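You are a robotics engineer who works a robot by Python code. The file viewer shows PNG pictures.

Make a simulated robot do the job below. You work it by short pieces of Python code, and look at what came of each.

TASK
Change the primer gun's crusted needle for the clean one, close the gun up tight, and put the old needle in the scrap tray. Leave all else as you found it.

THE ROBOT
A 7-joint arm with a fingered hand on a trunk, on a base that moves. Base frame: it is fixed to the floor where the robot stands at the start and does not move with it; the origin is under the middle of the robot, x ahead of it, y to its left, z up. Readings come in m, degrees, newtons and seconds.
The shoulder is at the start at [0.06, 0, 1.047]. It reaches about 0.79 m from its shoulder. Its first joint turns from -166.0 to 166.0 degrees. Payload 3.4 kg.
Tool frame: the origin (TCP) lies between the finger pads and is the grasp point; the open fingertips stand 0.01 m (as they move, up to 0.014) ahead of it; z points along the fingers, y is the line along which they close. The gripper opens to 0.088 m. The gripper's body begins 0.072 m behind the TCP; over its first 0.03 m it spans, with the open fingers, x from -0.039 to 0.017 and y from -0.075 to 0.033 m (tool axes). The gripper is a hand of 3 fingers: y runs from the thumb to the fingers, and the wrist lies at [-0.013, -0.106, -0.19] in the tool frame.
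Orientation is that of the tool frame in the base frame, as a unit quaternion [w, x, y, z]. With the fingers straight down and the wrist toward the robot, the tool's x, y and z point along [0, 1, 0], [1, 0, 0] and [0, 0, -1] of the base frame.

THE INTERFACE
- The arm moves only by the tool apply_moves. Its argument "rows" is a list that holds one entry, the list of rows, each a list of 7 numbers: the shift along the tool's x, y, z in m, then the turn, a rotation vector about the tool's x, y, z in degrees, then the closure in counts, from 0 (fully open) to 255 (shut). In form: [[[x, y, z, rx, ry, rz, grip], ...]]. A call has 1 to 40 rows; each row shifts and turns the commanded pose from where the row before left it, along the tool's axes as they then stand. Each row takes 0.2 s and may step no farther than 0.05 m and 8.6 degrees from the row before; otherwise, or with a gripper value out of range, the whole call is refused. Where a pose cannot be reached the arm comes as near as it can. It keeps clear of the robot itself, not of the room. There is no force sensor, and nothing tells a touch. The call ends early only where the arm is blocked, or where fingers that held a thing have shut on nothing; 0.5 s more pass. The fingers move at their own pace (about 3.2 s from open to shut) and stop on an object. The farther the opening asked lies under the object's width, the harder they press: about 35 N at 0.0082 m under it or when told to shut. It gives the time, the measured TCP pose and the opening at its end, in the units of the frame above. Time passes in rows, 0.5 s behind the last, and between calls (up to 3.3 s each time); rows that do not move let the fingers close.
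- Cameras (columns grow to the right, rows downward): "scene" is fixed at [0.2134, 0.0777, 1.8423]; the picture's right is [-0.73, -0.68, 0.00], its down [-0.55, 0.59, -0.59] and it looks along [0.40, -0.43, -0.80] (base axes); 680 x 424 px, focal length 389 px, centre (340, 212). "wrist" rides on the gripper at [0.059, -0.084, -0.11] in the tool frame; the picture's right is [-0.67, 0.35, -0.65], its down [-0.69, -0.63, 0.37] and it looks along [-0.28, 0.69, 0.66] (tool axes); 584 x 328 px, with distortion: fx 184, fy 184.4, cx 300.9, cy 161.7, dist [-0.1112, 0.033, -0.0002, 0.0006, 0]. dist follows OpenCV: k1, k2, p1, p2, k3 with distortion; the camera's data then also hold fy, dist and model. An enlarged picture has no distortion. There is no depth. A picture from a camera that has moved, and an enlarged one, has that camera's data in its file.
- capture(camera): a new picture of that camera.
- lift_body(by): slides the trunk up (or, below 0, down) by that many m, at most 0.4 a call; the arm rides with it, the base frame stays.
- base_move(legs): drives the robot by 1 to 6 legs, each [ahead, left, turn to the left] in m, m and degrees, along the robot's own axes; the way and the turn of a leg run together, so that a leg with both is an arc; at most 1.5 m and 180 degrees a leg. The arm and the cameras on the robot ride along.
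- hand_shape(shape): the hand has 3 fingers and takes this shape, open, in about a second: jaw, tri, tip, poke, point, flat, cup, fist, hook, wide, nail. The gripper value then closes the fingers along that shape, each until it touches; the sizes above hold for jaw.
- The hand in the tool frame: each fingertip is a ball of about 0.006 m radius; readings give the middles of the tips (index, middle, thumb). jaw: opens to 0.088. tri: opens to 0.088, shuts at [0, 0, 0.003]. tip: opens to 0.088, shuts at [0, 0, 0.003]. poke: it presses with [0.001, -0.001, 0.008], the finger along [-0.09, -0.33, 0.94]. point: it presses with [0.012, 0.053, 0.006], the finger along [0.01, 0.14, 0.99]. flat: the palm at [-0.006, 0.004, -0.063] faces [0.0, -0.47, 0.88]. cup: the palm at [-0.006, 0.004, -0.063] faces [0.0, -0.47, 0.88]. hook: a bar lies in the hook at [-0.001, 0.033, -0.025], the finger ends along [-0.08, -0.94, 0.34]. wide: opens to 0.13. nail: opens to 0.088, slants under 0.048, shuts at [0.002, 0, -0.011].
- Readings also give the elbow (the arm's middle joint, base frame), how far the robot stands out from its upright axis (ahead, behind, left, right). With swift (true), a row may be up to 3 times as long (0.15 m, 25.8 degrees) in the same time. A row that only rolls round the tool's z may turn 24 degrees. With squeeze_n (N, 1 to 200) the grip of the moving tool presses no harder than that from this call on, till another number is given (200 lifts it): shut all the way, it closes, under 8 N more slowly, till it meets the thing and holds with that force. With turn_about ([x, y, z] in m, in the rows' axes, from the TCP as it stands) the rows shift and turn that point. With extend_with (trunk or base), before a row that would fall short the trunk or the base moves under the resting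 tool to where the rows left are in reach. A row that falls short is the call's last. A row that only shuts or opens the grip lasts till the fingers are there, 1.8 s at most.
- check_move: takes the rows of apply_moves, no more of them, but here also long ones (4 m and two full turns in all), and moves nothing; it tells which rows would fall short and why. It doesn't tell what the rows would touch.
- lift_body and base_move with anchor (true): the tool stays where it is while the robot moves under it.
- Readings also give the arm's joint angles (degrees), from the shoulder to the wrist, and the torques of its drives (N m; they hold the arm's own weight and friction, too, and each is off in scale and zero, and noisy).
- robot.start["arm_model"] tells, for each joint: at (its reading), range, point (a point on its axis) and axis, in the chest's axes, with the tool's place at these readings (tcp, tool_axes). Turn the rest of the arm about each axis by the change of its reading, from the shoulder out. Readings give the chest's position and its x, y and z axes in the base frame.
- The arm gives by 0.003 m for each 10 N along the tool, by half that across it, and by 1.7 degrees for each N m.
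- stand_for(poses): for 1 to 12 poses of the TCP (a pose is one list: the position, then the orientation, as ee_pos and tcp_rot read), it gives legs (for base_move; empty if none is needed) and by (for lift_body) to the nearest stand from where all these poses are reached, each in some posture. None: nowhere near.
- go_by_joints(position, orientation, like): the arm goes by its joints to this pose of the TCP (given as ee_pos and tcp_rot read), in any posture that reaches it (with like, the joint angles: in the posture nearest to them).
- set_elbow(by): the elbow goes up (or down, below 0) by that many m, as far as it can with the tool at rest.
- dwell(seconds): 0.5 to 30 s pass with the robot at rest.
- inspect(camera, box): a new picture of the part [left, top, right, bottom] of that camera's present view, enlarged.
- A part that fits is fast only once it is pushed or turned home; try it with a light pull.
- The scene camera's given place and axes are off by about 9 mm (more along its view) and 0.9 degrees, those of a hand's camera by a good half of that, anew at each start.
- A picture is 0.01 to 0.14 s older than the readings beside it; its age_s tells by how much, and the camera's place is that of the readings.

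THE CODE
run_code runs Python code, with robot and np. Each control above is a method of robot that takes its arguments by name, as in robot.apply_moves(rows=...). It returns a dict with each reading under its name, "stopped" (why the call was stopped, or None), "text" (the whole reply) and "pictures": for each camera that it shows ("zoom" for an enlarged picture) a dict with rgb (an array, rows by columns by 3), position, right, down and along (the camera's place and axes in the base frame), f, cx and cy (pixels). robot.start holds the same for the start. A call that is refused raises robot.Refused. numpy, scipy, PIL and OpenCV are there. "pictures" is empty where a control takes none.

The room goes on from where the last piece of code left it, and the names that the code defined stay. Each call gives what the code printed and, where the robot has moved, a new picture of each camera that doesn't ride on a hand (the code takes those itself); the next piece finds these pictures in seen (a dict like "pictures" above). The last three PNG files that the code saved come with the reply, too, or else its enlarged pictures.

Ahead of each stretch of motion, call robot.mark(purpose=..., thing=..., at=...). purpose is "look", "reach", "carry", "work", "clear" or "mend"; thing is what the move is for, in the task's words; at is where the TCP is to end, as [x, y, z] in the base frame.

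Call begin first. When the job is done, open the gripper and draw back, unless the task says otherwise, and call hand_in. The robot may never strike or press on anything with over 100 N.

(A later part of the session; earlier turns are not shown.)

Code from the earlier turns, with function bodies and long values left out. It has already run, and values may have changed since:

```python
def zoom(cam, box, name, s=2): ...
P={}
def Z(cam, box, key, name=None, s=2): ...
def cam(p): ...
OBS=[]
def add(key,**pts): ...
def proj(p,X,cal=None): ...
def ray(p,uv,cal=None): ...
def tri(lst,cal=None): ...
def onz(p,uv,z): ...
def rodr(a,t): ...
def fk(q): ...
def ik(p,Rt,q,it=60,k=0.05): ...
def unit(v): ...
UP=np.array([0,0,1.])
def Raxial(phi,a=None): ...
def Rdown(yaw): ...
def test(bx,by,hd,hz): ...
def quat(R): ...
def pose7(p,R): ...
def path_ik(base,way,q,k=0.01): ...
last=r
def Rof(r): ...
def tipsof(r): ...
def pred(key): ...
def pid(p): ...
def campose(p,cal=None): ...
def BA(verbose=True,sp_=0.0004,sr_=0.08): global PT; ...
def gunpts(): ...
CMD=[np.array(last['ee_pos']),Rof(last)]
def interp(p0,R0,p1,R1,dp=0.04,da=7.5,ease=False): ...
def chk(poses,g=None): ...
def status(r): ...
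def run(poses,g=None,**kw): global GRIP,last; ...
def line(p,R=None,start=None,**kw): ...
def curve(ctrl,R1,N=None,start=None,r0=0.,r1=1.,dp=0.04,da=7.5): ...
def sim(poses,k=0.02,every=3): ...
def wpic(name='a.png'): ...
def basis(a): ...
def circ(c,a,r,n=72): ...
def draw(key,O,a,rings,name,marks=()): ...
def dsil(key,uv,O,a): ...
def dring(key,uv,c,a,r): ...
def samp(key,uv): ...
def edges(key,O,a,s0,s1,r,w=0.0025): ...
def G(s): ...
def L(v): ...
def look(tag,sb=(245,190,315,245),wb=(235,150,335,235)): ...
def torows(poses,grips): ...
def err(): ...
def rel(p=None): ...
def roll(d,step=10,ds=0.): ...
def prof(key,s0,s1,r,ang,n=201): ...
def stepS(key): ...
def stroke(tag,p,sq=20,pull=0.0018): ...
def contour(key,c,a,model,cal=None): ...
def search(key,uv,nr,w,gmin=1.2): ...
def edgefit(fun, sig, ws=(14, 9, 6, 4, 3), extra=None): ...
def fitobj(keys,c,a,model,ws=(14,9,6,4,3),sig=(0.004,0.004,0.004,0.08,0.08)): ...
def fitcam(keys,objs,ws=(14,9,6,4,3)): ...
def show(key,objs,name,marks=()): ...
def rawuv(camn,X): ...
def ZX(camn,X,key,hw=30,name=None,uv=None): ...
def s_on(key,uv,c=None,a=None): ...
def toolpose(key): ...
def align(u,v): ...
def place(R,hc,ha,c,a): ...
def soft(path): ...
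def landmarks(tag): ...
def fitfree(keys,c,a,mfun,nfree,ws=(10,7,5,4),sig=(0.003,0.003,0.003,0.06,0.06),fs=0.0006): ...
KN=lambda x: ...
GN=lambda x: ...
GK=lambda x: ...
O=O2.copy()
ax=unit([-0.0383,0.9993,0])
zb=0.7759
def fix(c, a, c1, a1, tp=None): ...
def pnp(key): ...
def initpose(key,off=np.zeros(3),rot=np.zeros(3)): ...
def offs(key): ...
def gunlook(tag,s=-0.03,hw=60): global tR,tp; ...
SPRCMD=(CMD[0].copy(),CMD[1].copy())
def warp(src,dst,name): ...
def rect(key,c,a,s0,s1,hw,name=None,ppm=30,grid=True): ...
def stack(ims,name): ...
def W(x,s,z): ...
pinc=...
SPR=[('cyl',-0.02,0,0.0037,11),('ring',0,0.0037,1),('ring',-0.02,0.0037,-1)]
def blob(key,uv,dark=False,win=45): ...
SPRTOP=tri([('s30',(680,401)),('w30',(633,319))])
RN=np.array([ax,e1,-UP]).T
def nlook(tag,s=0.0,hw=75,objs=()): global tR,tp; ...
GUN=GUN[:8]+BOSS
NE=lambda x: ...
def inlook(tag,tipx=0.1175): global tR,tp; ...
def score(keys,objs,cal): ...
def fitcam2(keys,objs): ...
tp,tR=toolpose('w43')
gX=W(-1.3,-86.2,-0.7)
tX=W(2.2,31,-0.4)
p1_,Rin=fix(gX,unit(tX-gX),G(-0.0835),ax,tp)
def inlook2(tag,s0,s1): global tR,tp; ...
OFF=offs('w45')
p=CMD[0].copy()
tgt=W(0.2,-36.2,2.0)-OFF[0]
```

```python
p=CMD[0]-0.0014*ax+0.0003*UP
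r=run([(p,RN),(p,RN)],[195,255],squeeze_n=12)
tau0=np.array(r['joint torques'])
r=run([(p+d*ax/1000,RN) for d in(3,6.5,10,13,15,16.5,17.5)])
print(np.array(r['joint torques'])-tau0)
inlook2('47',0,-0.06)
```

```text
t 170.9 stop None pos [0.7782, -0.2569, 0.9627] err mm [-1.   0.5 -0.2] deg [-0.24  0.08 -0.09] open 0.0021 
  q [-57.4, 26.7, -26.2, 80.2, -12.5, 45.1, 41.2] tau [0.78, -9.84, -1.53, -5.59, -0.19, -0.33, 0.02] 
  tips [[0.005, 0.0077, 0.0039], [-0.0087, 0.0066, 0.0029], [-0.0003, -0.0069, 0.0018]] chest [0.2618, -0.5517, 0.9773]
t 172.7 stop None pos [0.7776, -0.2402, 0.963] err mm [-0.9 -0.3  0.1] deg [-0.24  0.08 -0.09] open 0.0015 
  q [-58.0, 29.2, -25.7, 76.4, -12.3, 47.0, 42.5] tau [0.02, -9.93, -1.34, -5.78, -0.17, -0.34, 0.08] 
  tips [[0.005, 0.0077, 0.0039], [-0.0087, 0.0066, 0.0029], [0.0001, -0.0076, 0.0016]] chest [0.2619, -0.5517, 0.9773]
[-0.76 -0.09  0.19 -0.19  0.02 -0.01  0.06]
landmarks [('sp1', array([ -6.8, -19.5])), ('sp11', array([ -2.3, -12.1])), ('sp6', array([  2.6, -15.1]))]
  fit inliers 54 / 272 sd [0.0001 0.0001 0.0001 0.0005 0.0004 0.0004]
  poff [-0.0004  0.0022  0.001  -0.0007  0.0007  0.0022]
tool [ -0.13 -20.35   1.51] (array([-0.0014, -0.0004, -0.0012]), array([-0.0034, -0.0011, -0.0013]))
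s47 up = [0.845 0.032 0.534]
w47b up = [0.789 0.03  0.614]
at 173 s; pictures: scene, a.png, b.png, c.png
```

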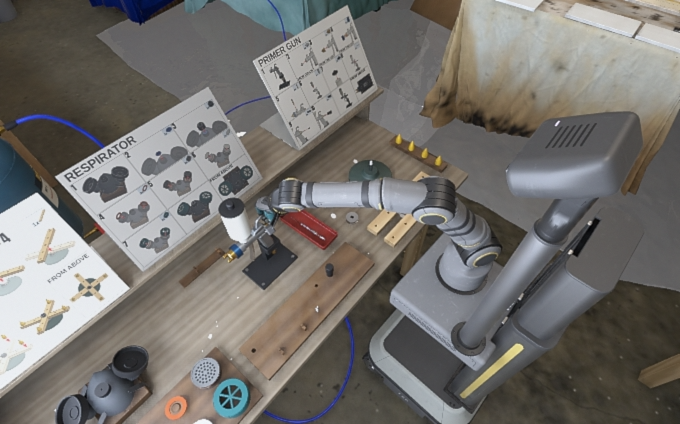

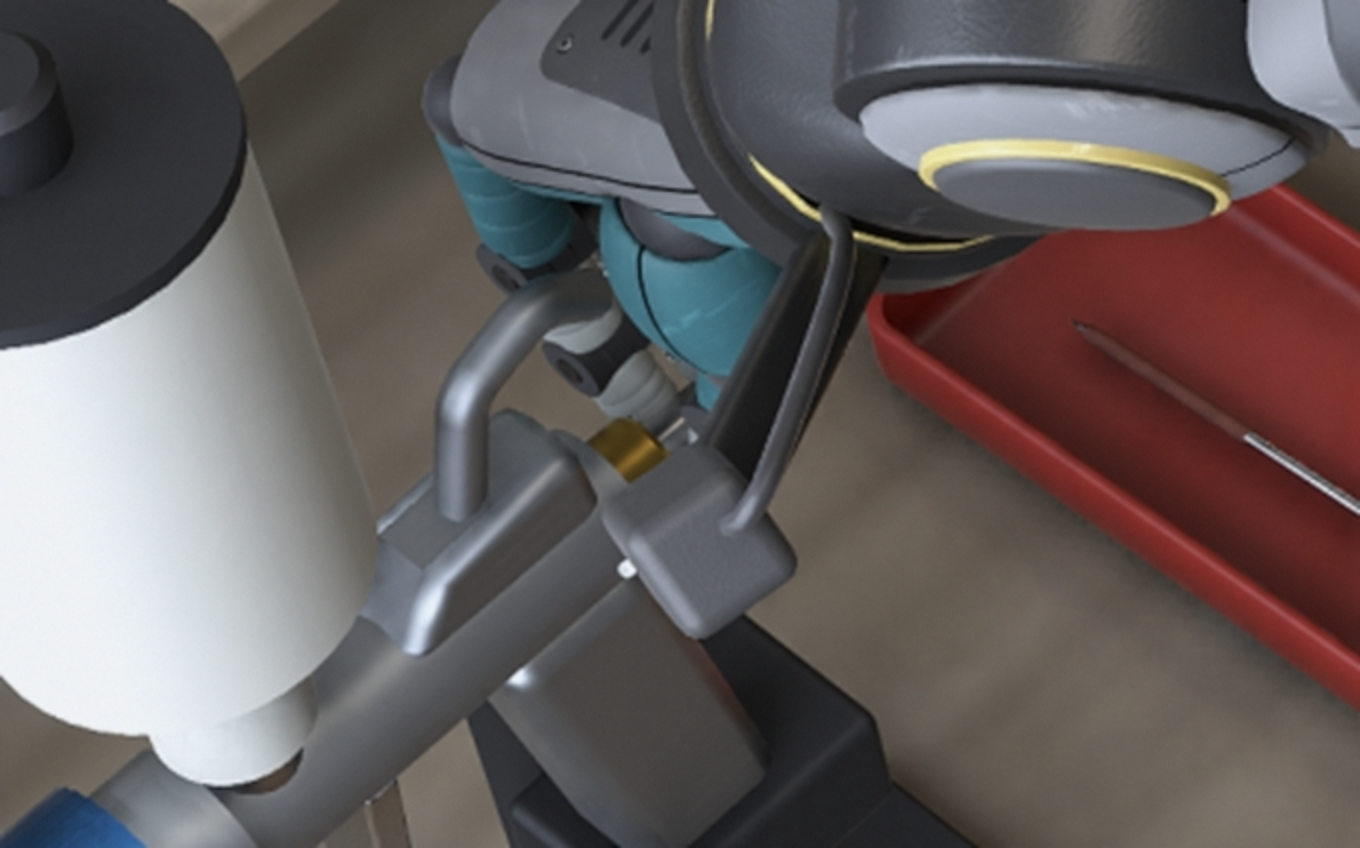

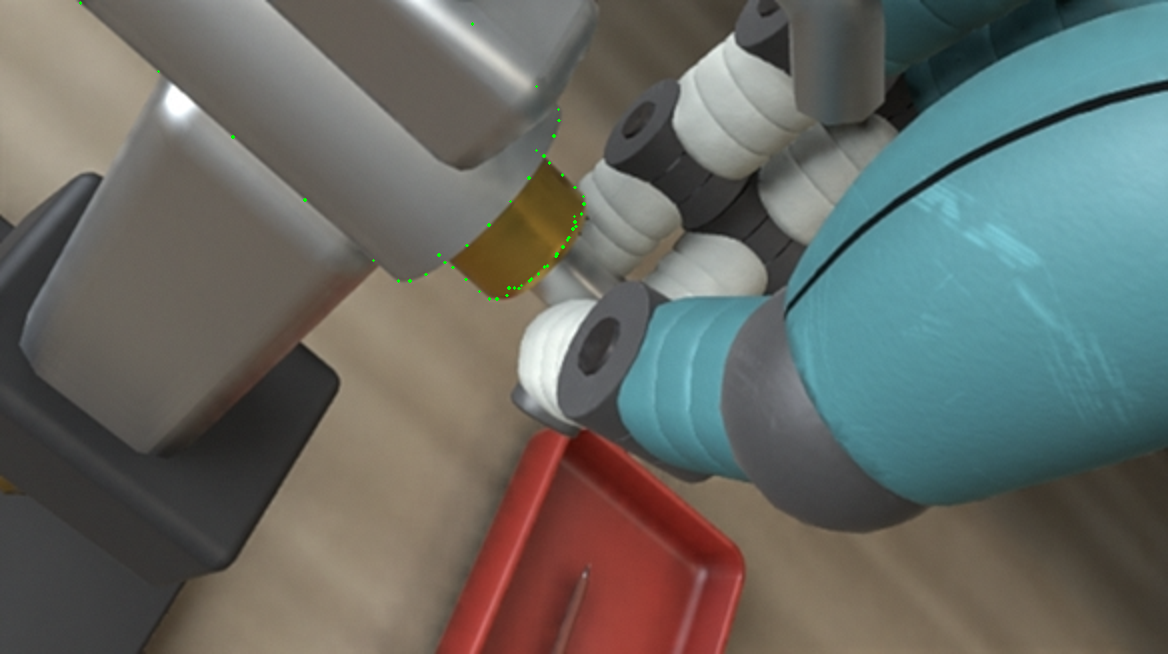

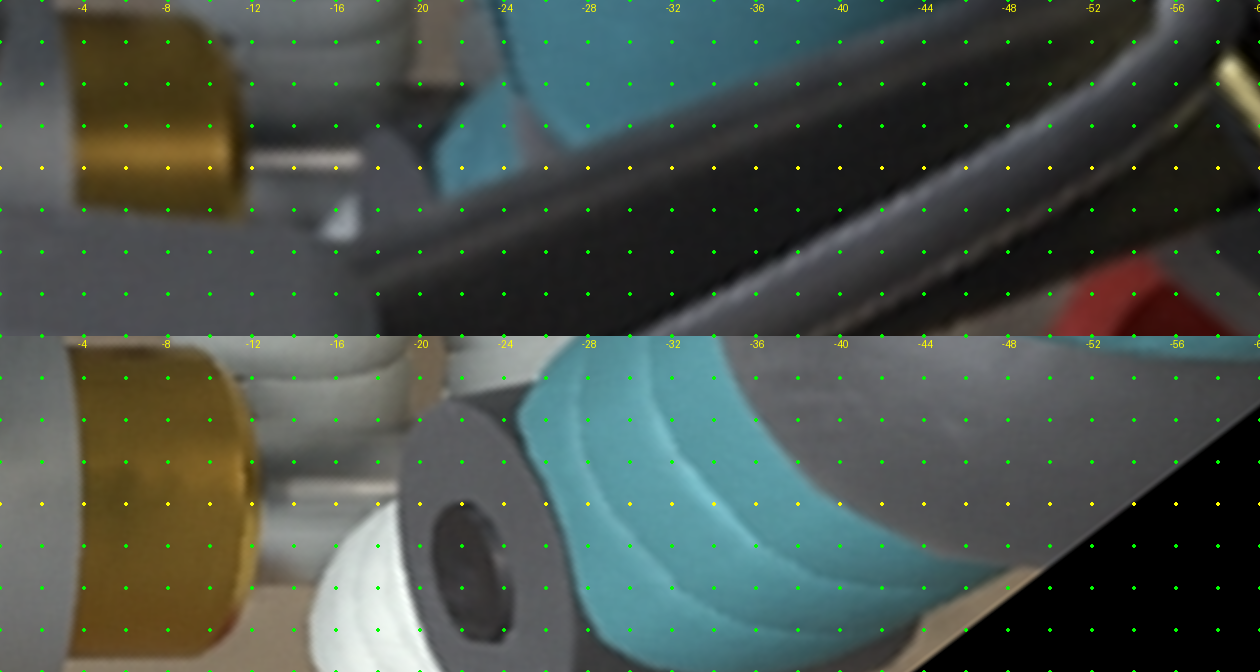

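```python
p=CMD[0]+0.0003*UP
r=run([(p+d*ax/1000,RN) for d in(0.8,1.6)]);print(np.array(r['joint torques'])-tau0)
inlook2('48',0,-0.06)
p=CMD[0].copy()
robot.mark(purpose='clear',thing="clean needle",at=L(p-0.05*ax))
r=run([(p-d*ax/1000,RN) for d in(0,4,14,30,50)],190)
ZX('scene',G(-0.025),'s49z',18);ZX('scene',G(-0.0),'s49',45,'a.png')
stack([rect('s26z',O,ax,0,-0.044,0.008),rect('s49z',O,ax,0,-0.044,0.008)],'c.png')
```

```text
t 173.5 stop None pos [0.778, -0.2393, 0.9621] err mm [-0.5 -1.  -1.1] deg [-0.24 -0.09 -0.09] open 0.0015 
  q [-58.0, 29.5, -25.6, 76.0, -12.3, 47.2, 42.6] tau [-0.36, -9.85, -0.42, -6.2, 0.17, -0.82, 0.11] 
  tips [[0.005, 0.0077, 0.0039], [-0.0087, 0.0066, 0.0029], [0.0001, -0.0076, 0.0016]] chest [0.2618, -0.552, 0.9773]
[-1.14 -0.01  1.11 -0.61  0.36 -0.49  0.09]
landmarks [('sp1', array([-20.7, -24.3])), ('sp11', array([ -4.4, -13.4])), ('sp6', array([ -1.7, -14.8]))]
  fit inliers 33 / 272 sd [0.0001 0.0001 0.0001 0.0005 0.0005 0.0004]
  poff [-0.0029 -0.0024 -0.0016 -0.0028  0.0071 -0.0034]
tool [  0.03 -16.22   2.  ] (array([-0.0014,  0.0022, -0.001 ]), array([-0.0128, -0.0024, -0.003 ]))
s48 up = [0.845 0.032 0.534]
w48b up = [0.789 0.03  0.614]
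t 176.0 stop None pos [0.7793, -0.288, 0.962] err mm [-1.1  0.2 -1.2] deg [-0.16 -0.17 -0.09] open 0.0203 
  q [-55.6, 22.6, -26.5, 86.0, -13.0, 42.2, 38.8] tau [0.8, -9.22, -1.2, -5.65, -0.09, -0.24, -0.02] 
  tips [[0.0045, 0.0175, 0.0036], [-0.0097, 0.0165, 0.0038], [0.0002, -0.0185, 0.003]] chest [0.2619, -0.5518, 0.9773]
s26z up = [0.845 0.032 0.534]
s49z up = [0.845 0.032 0.534]
at 176 s; pictures: scene, b.png, a.png, c.png
```

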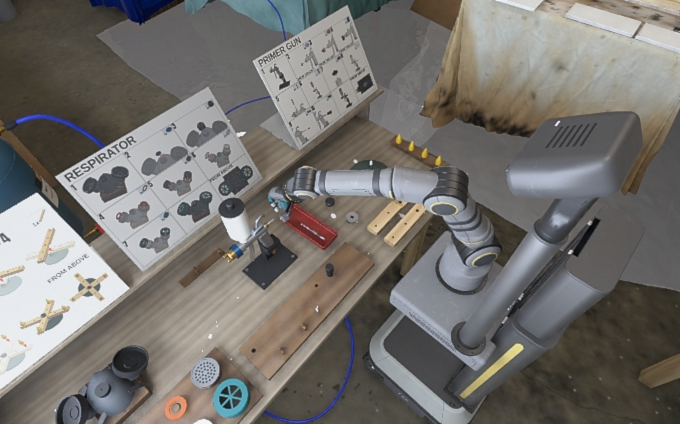

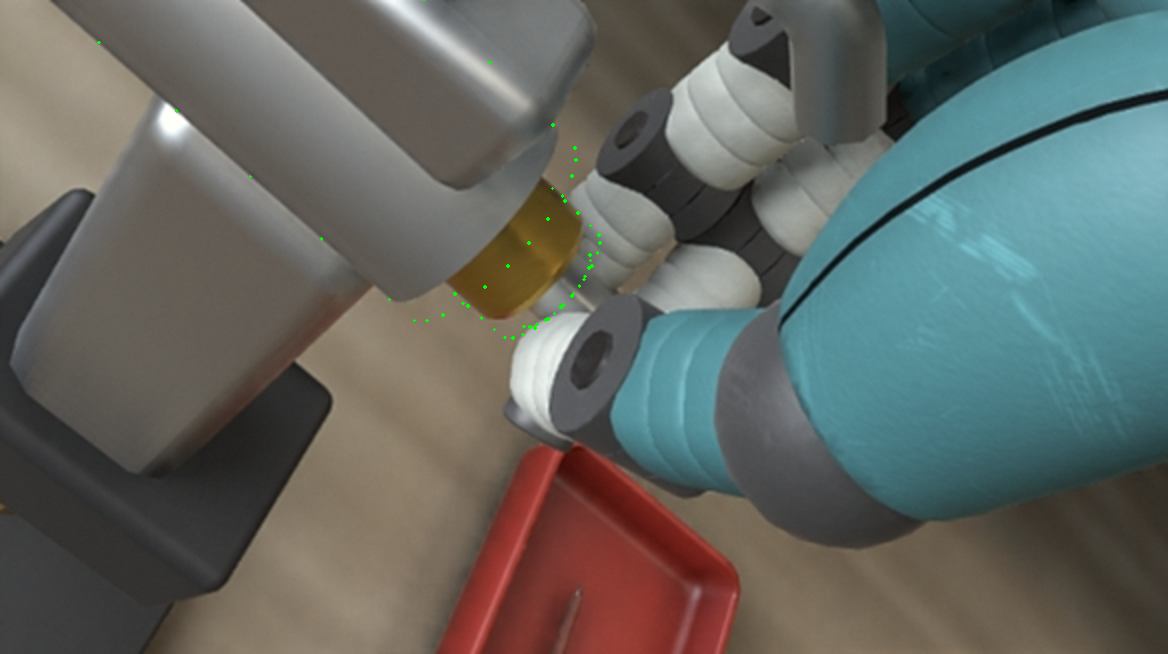

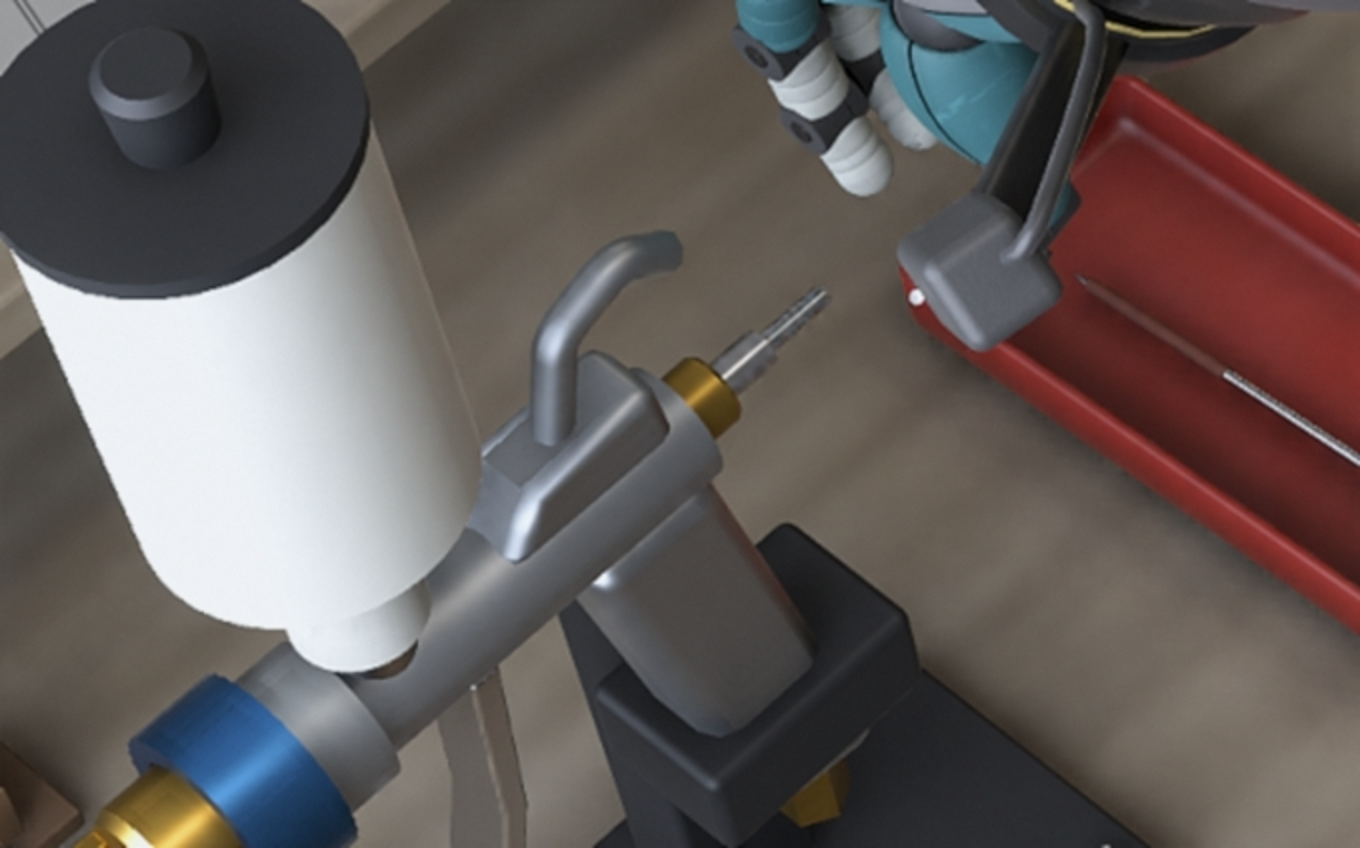

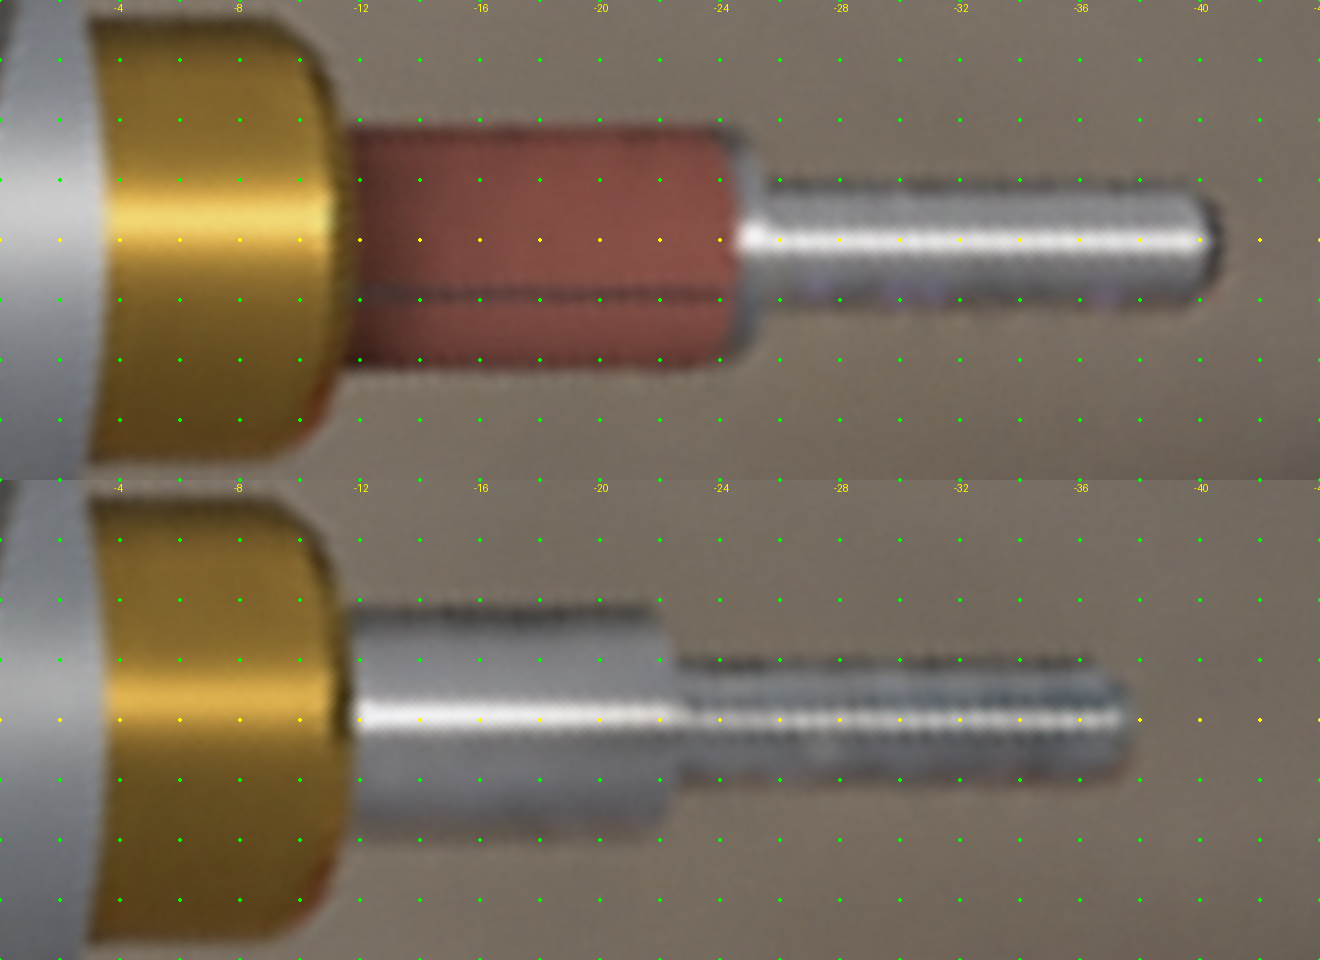

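```python
hs=np.array([-0.0015,0.001,0.003]);Rs=Rdown(78);stop=SPRTOP[0].copy()
gs=np.r_[stop[:2]*0.7+pinc[:2]*0.3,zb+0.0202-0.0047]-Rs@hs
pre=gs+0.018*UP-np.array([-0.0002,-0.0014,0.0002])
path=soft(curve([CMD[0]+[-0.02,-0.05,0.0],[0.63,-0.31,0.95],pre+0.09*UP,pre],Rs,r0=0.15,r1=0.9,dp=0.035));print(len(path));chk(path);print([L(p) for p,_ in path[:5]])
robot.mark(purpose='reach',thing="needle spring",at=L(gs))
r=run(path,190)
ZX('scene',pinc+0.015*UP,'s50',20);ZX('wrist',pinc+0.025*UP,'w50',40);initpose('w50',*offs('w27'));landmarks('50');tp,tR=pnp('w50');print((tp-gs)*1e3)
tt=list(tp+np.array(last['fingertips'])@tR.T)+[stop]
show('s50',[],'a.png',tt);show('w50',[],'b.png',tt)
```

```text
14
every row is in reach
fingertips at the last pose, as now bent (base frame): [[0.557, -0.175, 0.808], [0.571, -0.178, 0.808], [0.555, -0.21, 0.809]]
[[0.756, -0.3076, 0.9612], [0.738, -0.3096, 0.9586], [0.7178, -0.3074, 0.9548], [0.6963, -0.3015, 0.9496], [0.6741, -0.2923, 0.9429]]
t 180.2 stop None pos [0.5589, -0.1907, 0.8128] err mm [-0.6  1.6  0.6] deg [-0.34  0.04  0.18] open 0.0207 
  q [-54.4, 18.0, -7.0, 121.0, 68.6, 20.9, -91.0] tau [0.39, -8.52, -0.52, -4.46, 0.11, 0.18, 0.05] 
  tips [[0.0045, 0.0175, 0.0036], [-0.0097, 0.0165, 0.0038], [0.0002, -0.0185, 0.003]] chest [0.2617, -0.5518, 0.9773]
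landmarks [('hole1', array([ 6.9, 10.8])), ('hole2', array([11.5, 30.2])), ('sp4', array([ 6.5, 10.5]))]
  pnp 3 res 0.2 tool-cmd [-0.75  0.05 -0.94] [-0.2   0.08  0.15]
[-0.5494  1.4465 16.8642]
at 180 s; pictures: scene, a.png, b.png
```

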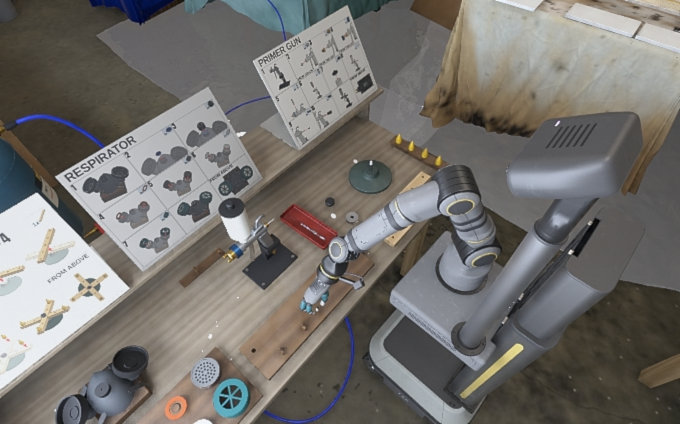

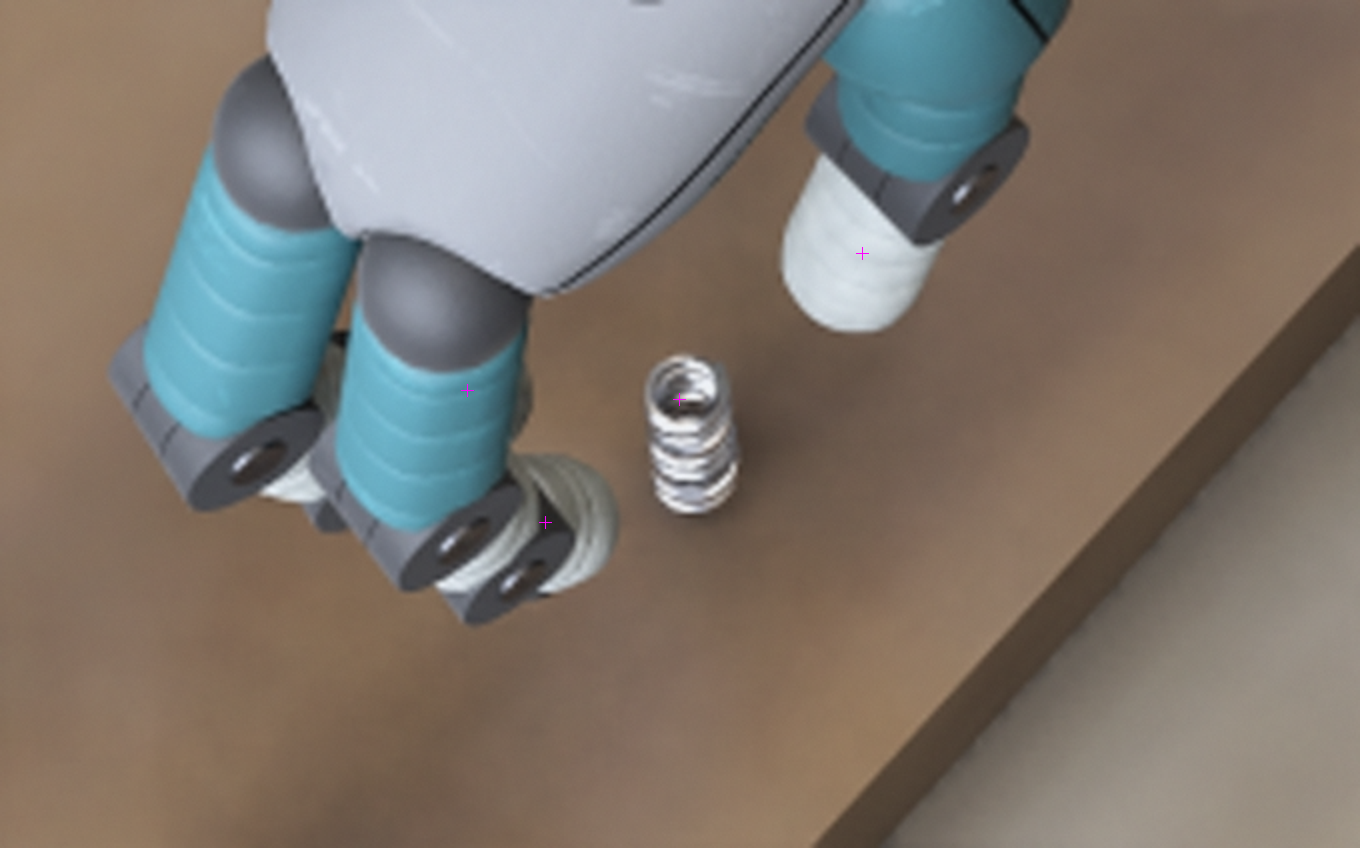

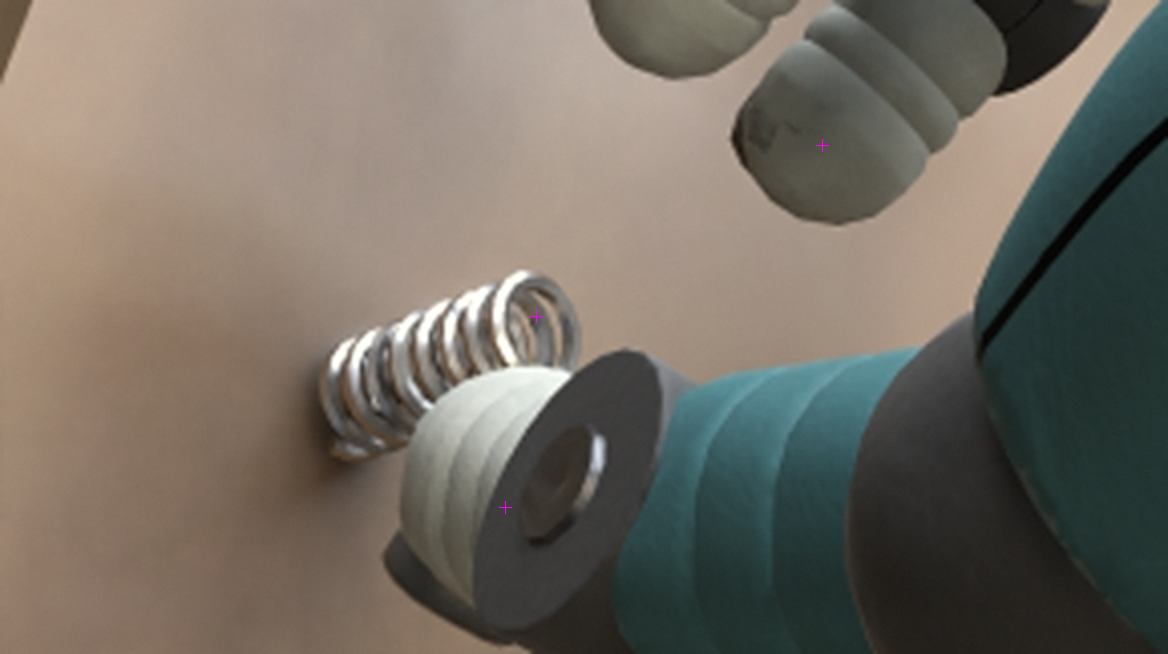

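```python
import inspect as _i
print(CMD, tp, gs, SPRTOP)
print(tri([('s50',(685,393)),('w50',(536,327))]))
```

```text
[array([ 0.5595, -0.1923,  0.8122]), array([[-0.9781,  0.2079,  0.    ],
       [ 0.2079,  0.9781,  0.    ],
       [ 0.    ,  0.    , -1.    ]])] [ 0.5587 -0.1923  0.8113] [ 0.5593 -0.1937  0.7944] (array([ 0.561 , -0.1929,  0.7965]), [np.float64(0.11), np.float64(0.11)])
(array([ 0.561 , -0.1936,  0.7967]), [np.float64(0.01), np.float64(0.01)])
at 180 s; pictures: none, as the robot has not moved
```

```python
top=tri([('s50',(685,393)),('w50',(536,327))])[0]
gs=top-UP*0.0049-Rs@hs
print(gs,hs)
p=CMD[0]+gs-tp
robot.mark(purpose='reach',thing='needle spring',at=L(p))
path=soft(line(p,dp=0.006));path+=[path[-1]]*2
r=run(path,[190]*(len(path)-1)+[255],squeeze_n=4)
ZX('scene',top,'s51',25,'a.png');ZX('wrist',top-UP*0.008,'w51',48,'b.png')
```

```text
[ 0.5594 -0.1943  0.7948] [-0.0015  0.001   0.003 ]
t 182.9 stop None pos [0.5602, -0.194, 0.7951] err mm [ 0.1  0.4 -0.7] deg [-0.33  0.15  0.07] open 0.0003 
  q [-51.7, 20.3, -4.5, 121.6, 75.5, 19.7, -99.0] tau [0.79, -8.46, -0.67, -4.14, 0.06, -0.03, 0.02] 
  tips [[0.0043, 0.0023, 0.0032], [-0.0081, 0.0061, 0.0037], [0.0, -0.0073, 0.0039]] chest [0.2616, -0.5517, 0.9773]
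at 183 s; pictures: scene, a.png, b.png
```

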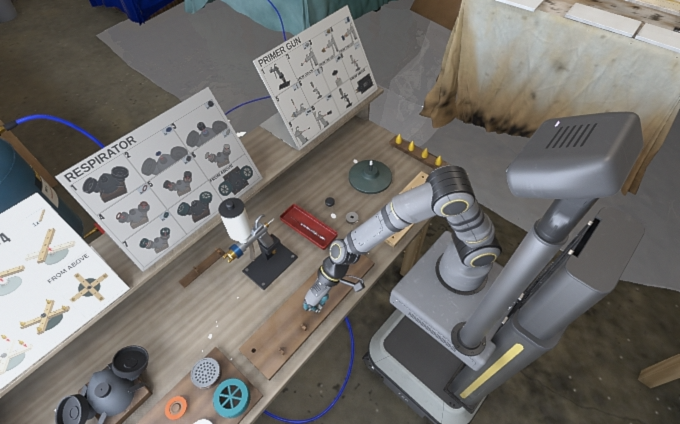

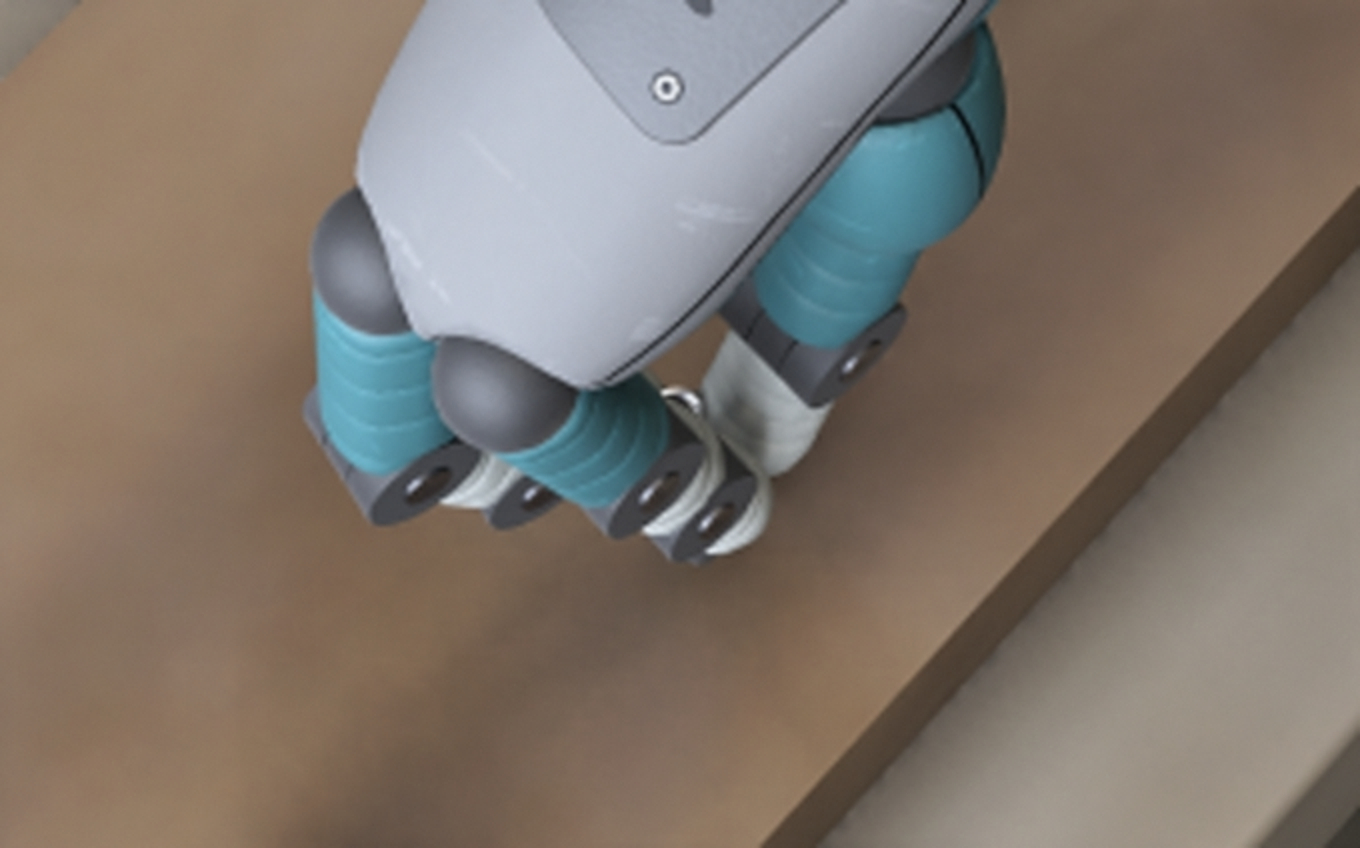

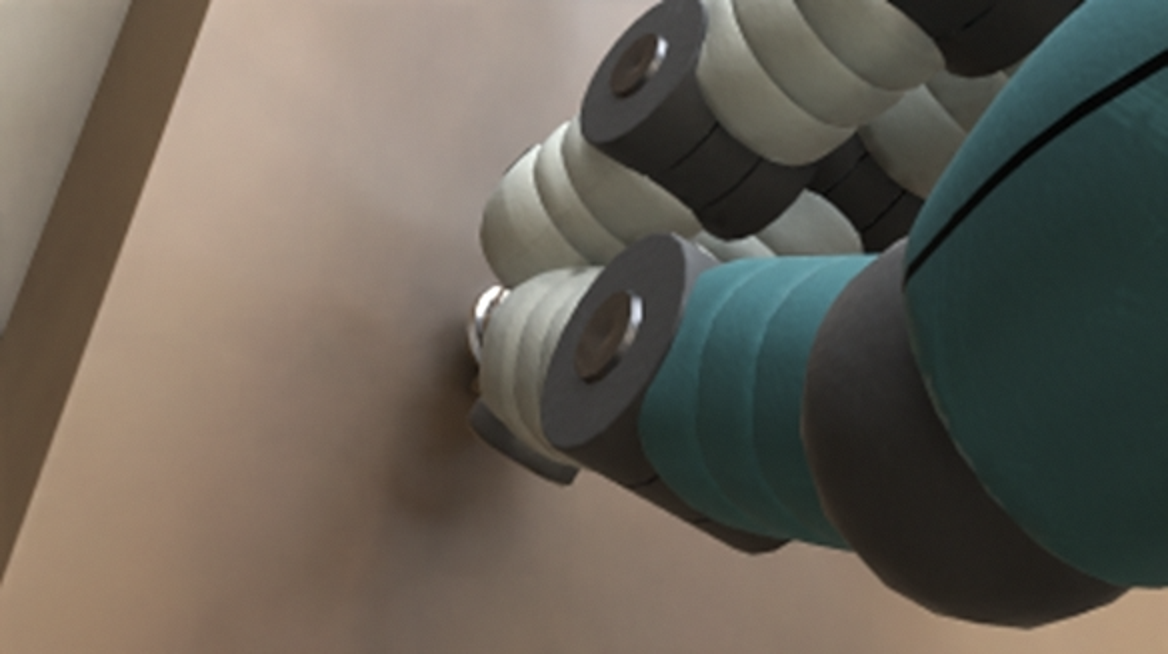

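```python
for k in P:
    if k[0]=='w' and '_' not in k and 'r' in P[k] and P[k]['r'] is not None:
        rr=P[k]['r']
        try:
            n=int(''.join(ch for ch in k[1:] if ch.isdigit()))
        except: continue
        if 20<=n<=33 or n>=50: print(k,round(rr['time'],1) if 'time' in rr else None,rr['opening'],rr.get('tips',rr.get('fingertips')))
print(last['text'])
landmarks('51');tp,tR=pnp('w51')
print(tR.T@(top-tp),tR.T@(pinc-tp))
show('s51',[],'a.png',[top]);show('w51',[(pinc,-UP,SPR)],'b.png',[pinc])
```

```text
w20 None 0.0174 [[0.0065, 0.0148, 0.0046], [-0.0102, 0.0131, 0.0033], [-0.0003, -0.0159, 0.0014]]
w21 None 0.0174 [[0.0065, 0.0148, 0.0046], [-0.0102, 0.0131, 0.0033], [-0.0003, -0.0159, 0.0014]]
w22 None 0.0175 [[0.0055, 0.0141, 0.0026], [-0.0087, 0.0121, 0.0032], [0.001, -0.017, 0.0018]]
w22n None 0.0175 [[0.0055, 0.0141, 0.0026], [-0.0087, 0.0121, 0.0032], [0.001, -0.017, 0.0018]]
w22b None 0.0175 [[0.0055, 0.0141, 0.0026], [-0.0087, 0.0121, 0.0032], [0.001, -0.017, 0.0018]]
w22g None 0.0175 [[0.0055, 0.0141, 0.0026], [-0.0087, 0.0121, 0.0032], [0.001, -0.017, 0.0018]]
w23 None 0.0181 [[0.0041, 0.0141, 0.0025], [-0.0086, 0.0132, 0.0039], [0.0001, -0.0171, 0.0021]]
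w24 None 0.0237 [[0.0052, 0.0169, 0.0035], [-0.0091, 0.0174, 0.0031], [0.0003, -0.0179, 0.0025]]
w25 None 0.0002 [[0.0038, 0.0062, 0.0029], [-0.0096, 0.0032, 0.0042], [0.0006, -0.0079, 0.0027]]
w26 None 0.0 [[0.0038, 0.0062, 0.0029], [-0.0096, 0.0032, 0.0042], [0.0015, -0.0074, 0.0022]]
w26z None 0.0 [[0.0038, 0.0062, 0.0029], [-0.0096, 0.0032, 0.0042], [0.0015, -0.0074, 0.0022]]
w27 None 0.0 [[0.0038, 0.0062, 0.0029], [-0.0096, 0.0032, 0.0042], [0.0015, -0.0074, 0.0022]]
w27n None 0.0 [[0.0038, 0.0062, 0.0029], [-0.0096, 0.0032, 0.0042], [0.0015, -0.0074, 0.0022]]
w27b None 0.0 [[0.0038, 0.0062, 0.0029], [-0.0096, 0.0032, 0.0042], [0.0015, -0.0074, 0.0022]]
w28 None 0.0 [[0.0038, 0.0062, 0.0029], [-0.0096, 0.0032, 0.0042], [0.0015, -0.0074, 0.0022]]
w30 None 0.0253 [[0.0049, 0.018, 0.0029], [-0.0102, 0.018, 0.0028], [0.0006, -0.0184, 0.0023]]
w31 None 0.0253 [[0.0049, 0.018, 0.0029], [-0.0094, 0.0178, 0.0036], [0.0006, -0.0184, 0.0023]]
w32 None 0.0044 [[0.0057, 0.0078, 0.0025], [-0.0085, 0.0064, 0.0043], [0.0011, -0.0078, 0.0016]]
w33 None 0.0039 [[0.0045, 0.0081, 0.0031], [-0.0085, 0.0064, 0.0043], [0.0011, -0.0078, 0.0016]]
w50 None 0.0207 [[0.0045, 0.0175, 0.0036], [-0.0097, 0.0165, 0.0038], [0.0002, -0.0185, 0.003]]
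w51 None 0.0003 [[0.0043, 0.0023, 0.0032], [-0.0081, 0.0061, 0.0037], [0.0, -0.0073, 0.0039]]
t: 182.9
ee_pos: [0.5602, -0.194, 0.7951]
tcp_rot: [-0.001, 0.104, 0.995, -0.003]
opening: 0.0003
shape: jaw
fingertips: [[0.0043, 0.0023, 0.0032], [-0.0081, 0.0061, 0.0037], [0.0, -0.0073, 0.0039]]
joint angles: [-51.7, 20.3, -4.5, 121.6, 75.5, 19.7, -99.0]
joint torques: [0.79, -8.46, -0.67, -4.14, 0.06, -0.03, 0.02]
elbow: [0.4001, -0.459, 1.2079]
joints allow a turn about the tool's z of: [360.0, -180.0]
trunk travel left (down, up): [-0.45, 0.14]
robot x, y, heading: [0.2641, -0.5535, 0.1]
stands out: [0.344, 0.273, 0.396, 0.28]
chest position: [0.2616, -0.5517, 0.9773]
chest axes: [[1.0, 0.0026, 0.0006], [-0.0026, 1.0, -0.0011], [-0.0006, 0.0011, 1.0]]
landmarks [('hole1', array([ 5.2, -4.8]))]
  pnp 1 res 0.1 tool-cmd [-0.78 -0.34 -0.22] [-0.34  0.2   0.11]
[-0.0015  0.0014 -0.0012] [-0.0013  0.0017  0.0195]
at 183 s; pictures: a.png, b.png
```

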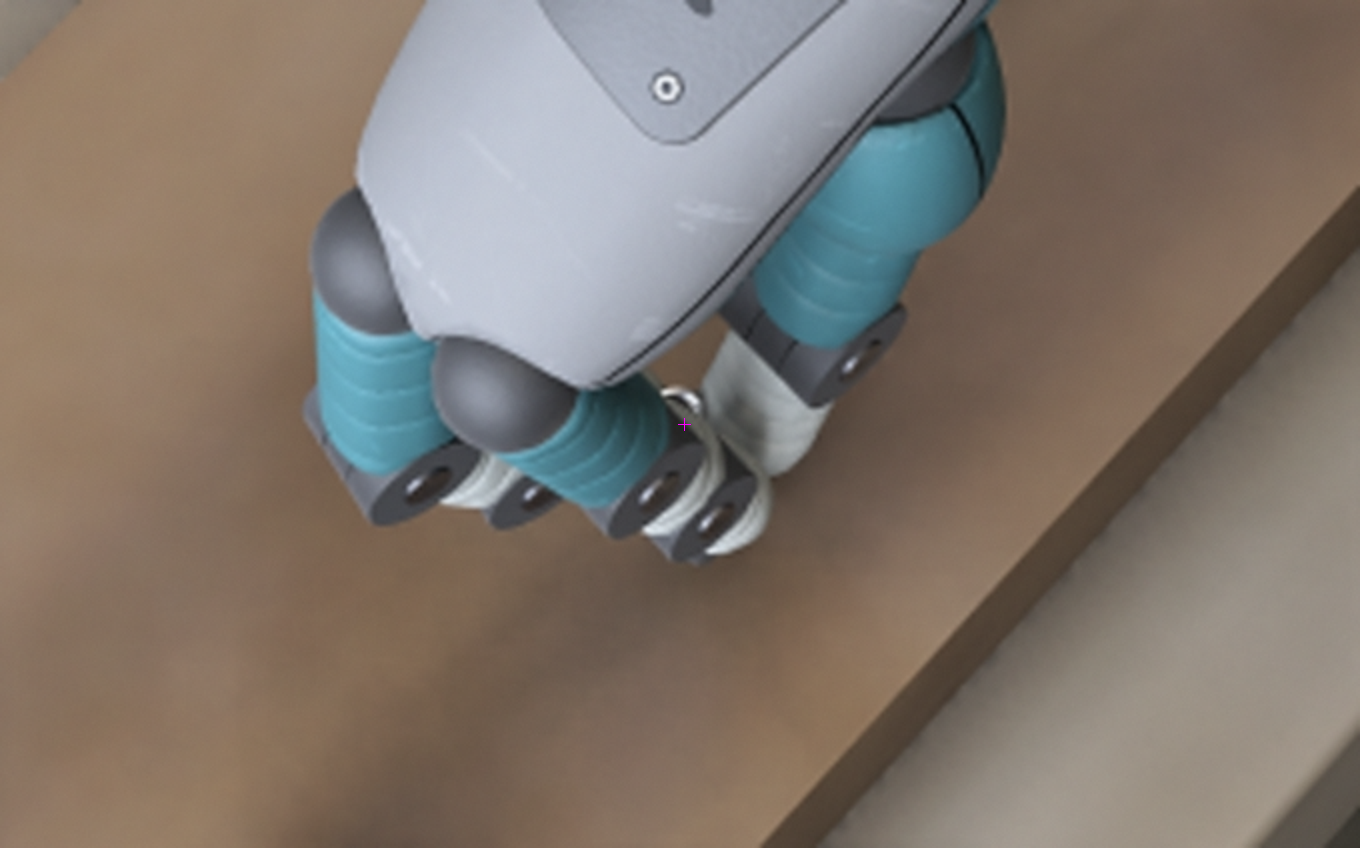

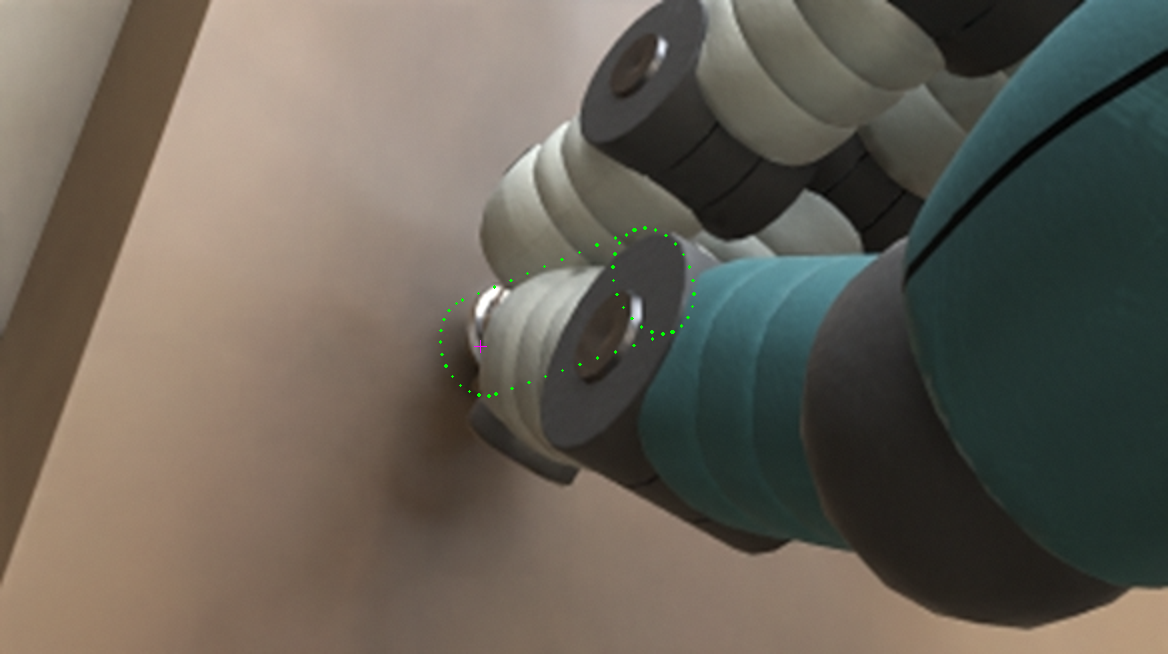

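```python
robot.mark(purpose='carry',thing='needle spring',at=L(G(-0.062)))
r=run(line(CMD[0]+UP*0.024,dp=0.006))
X=CMD[0]-UP*0.01
ZX('scene',X,'s52',25,'a.png');ZX('wrist',X,'w52',48,'b.png')
landmarks('52');tp,tR=pnp('w52')
show('w27n' if 'w27n' in P else 'w27',[],'c.png')
print(SPRCMD[0], rel(SPRCMD[0]))
```

```text
t 184.3 stop None pos [0.5593, -0.1923, 0.8195] err mm [-0.8  2.1 -0.3] deg [-0.33  0.15  0.07] open 0.0003 
  q [-54.6, 16.5, -7.4, 121.2, 65.6, 21.5, -88.0] tau [0.52, -7.9, -0.29, -4.5, 0.17, 0.09, 0.01] 
  tips [[0.0049, 0.0018, 0.0034], [-0.0096, 0.005, 0.0041], [0.0, -0.0073, 0.0039]] chest [0.2617, -0.5518, 0.9773]
landmarks [('hole1', array([ 0.4, -1.8])), ('hole2', array([0.5, 4.5])), ('sp4', array([-0.1, -2.7]))]
  pnp 3 res 0.5 tool-cmd [-1.53  0.15 -0.22] [-0.22  0.13  0.05]
[ 0.7763 -0.26    0.96  ] [ -1.71 -40.01  -0.27]
at 184 s; pictures: scene, a.png, b.png, c.png
```

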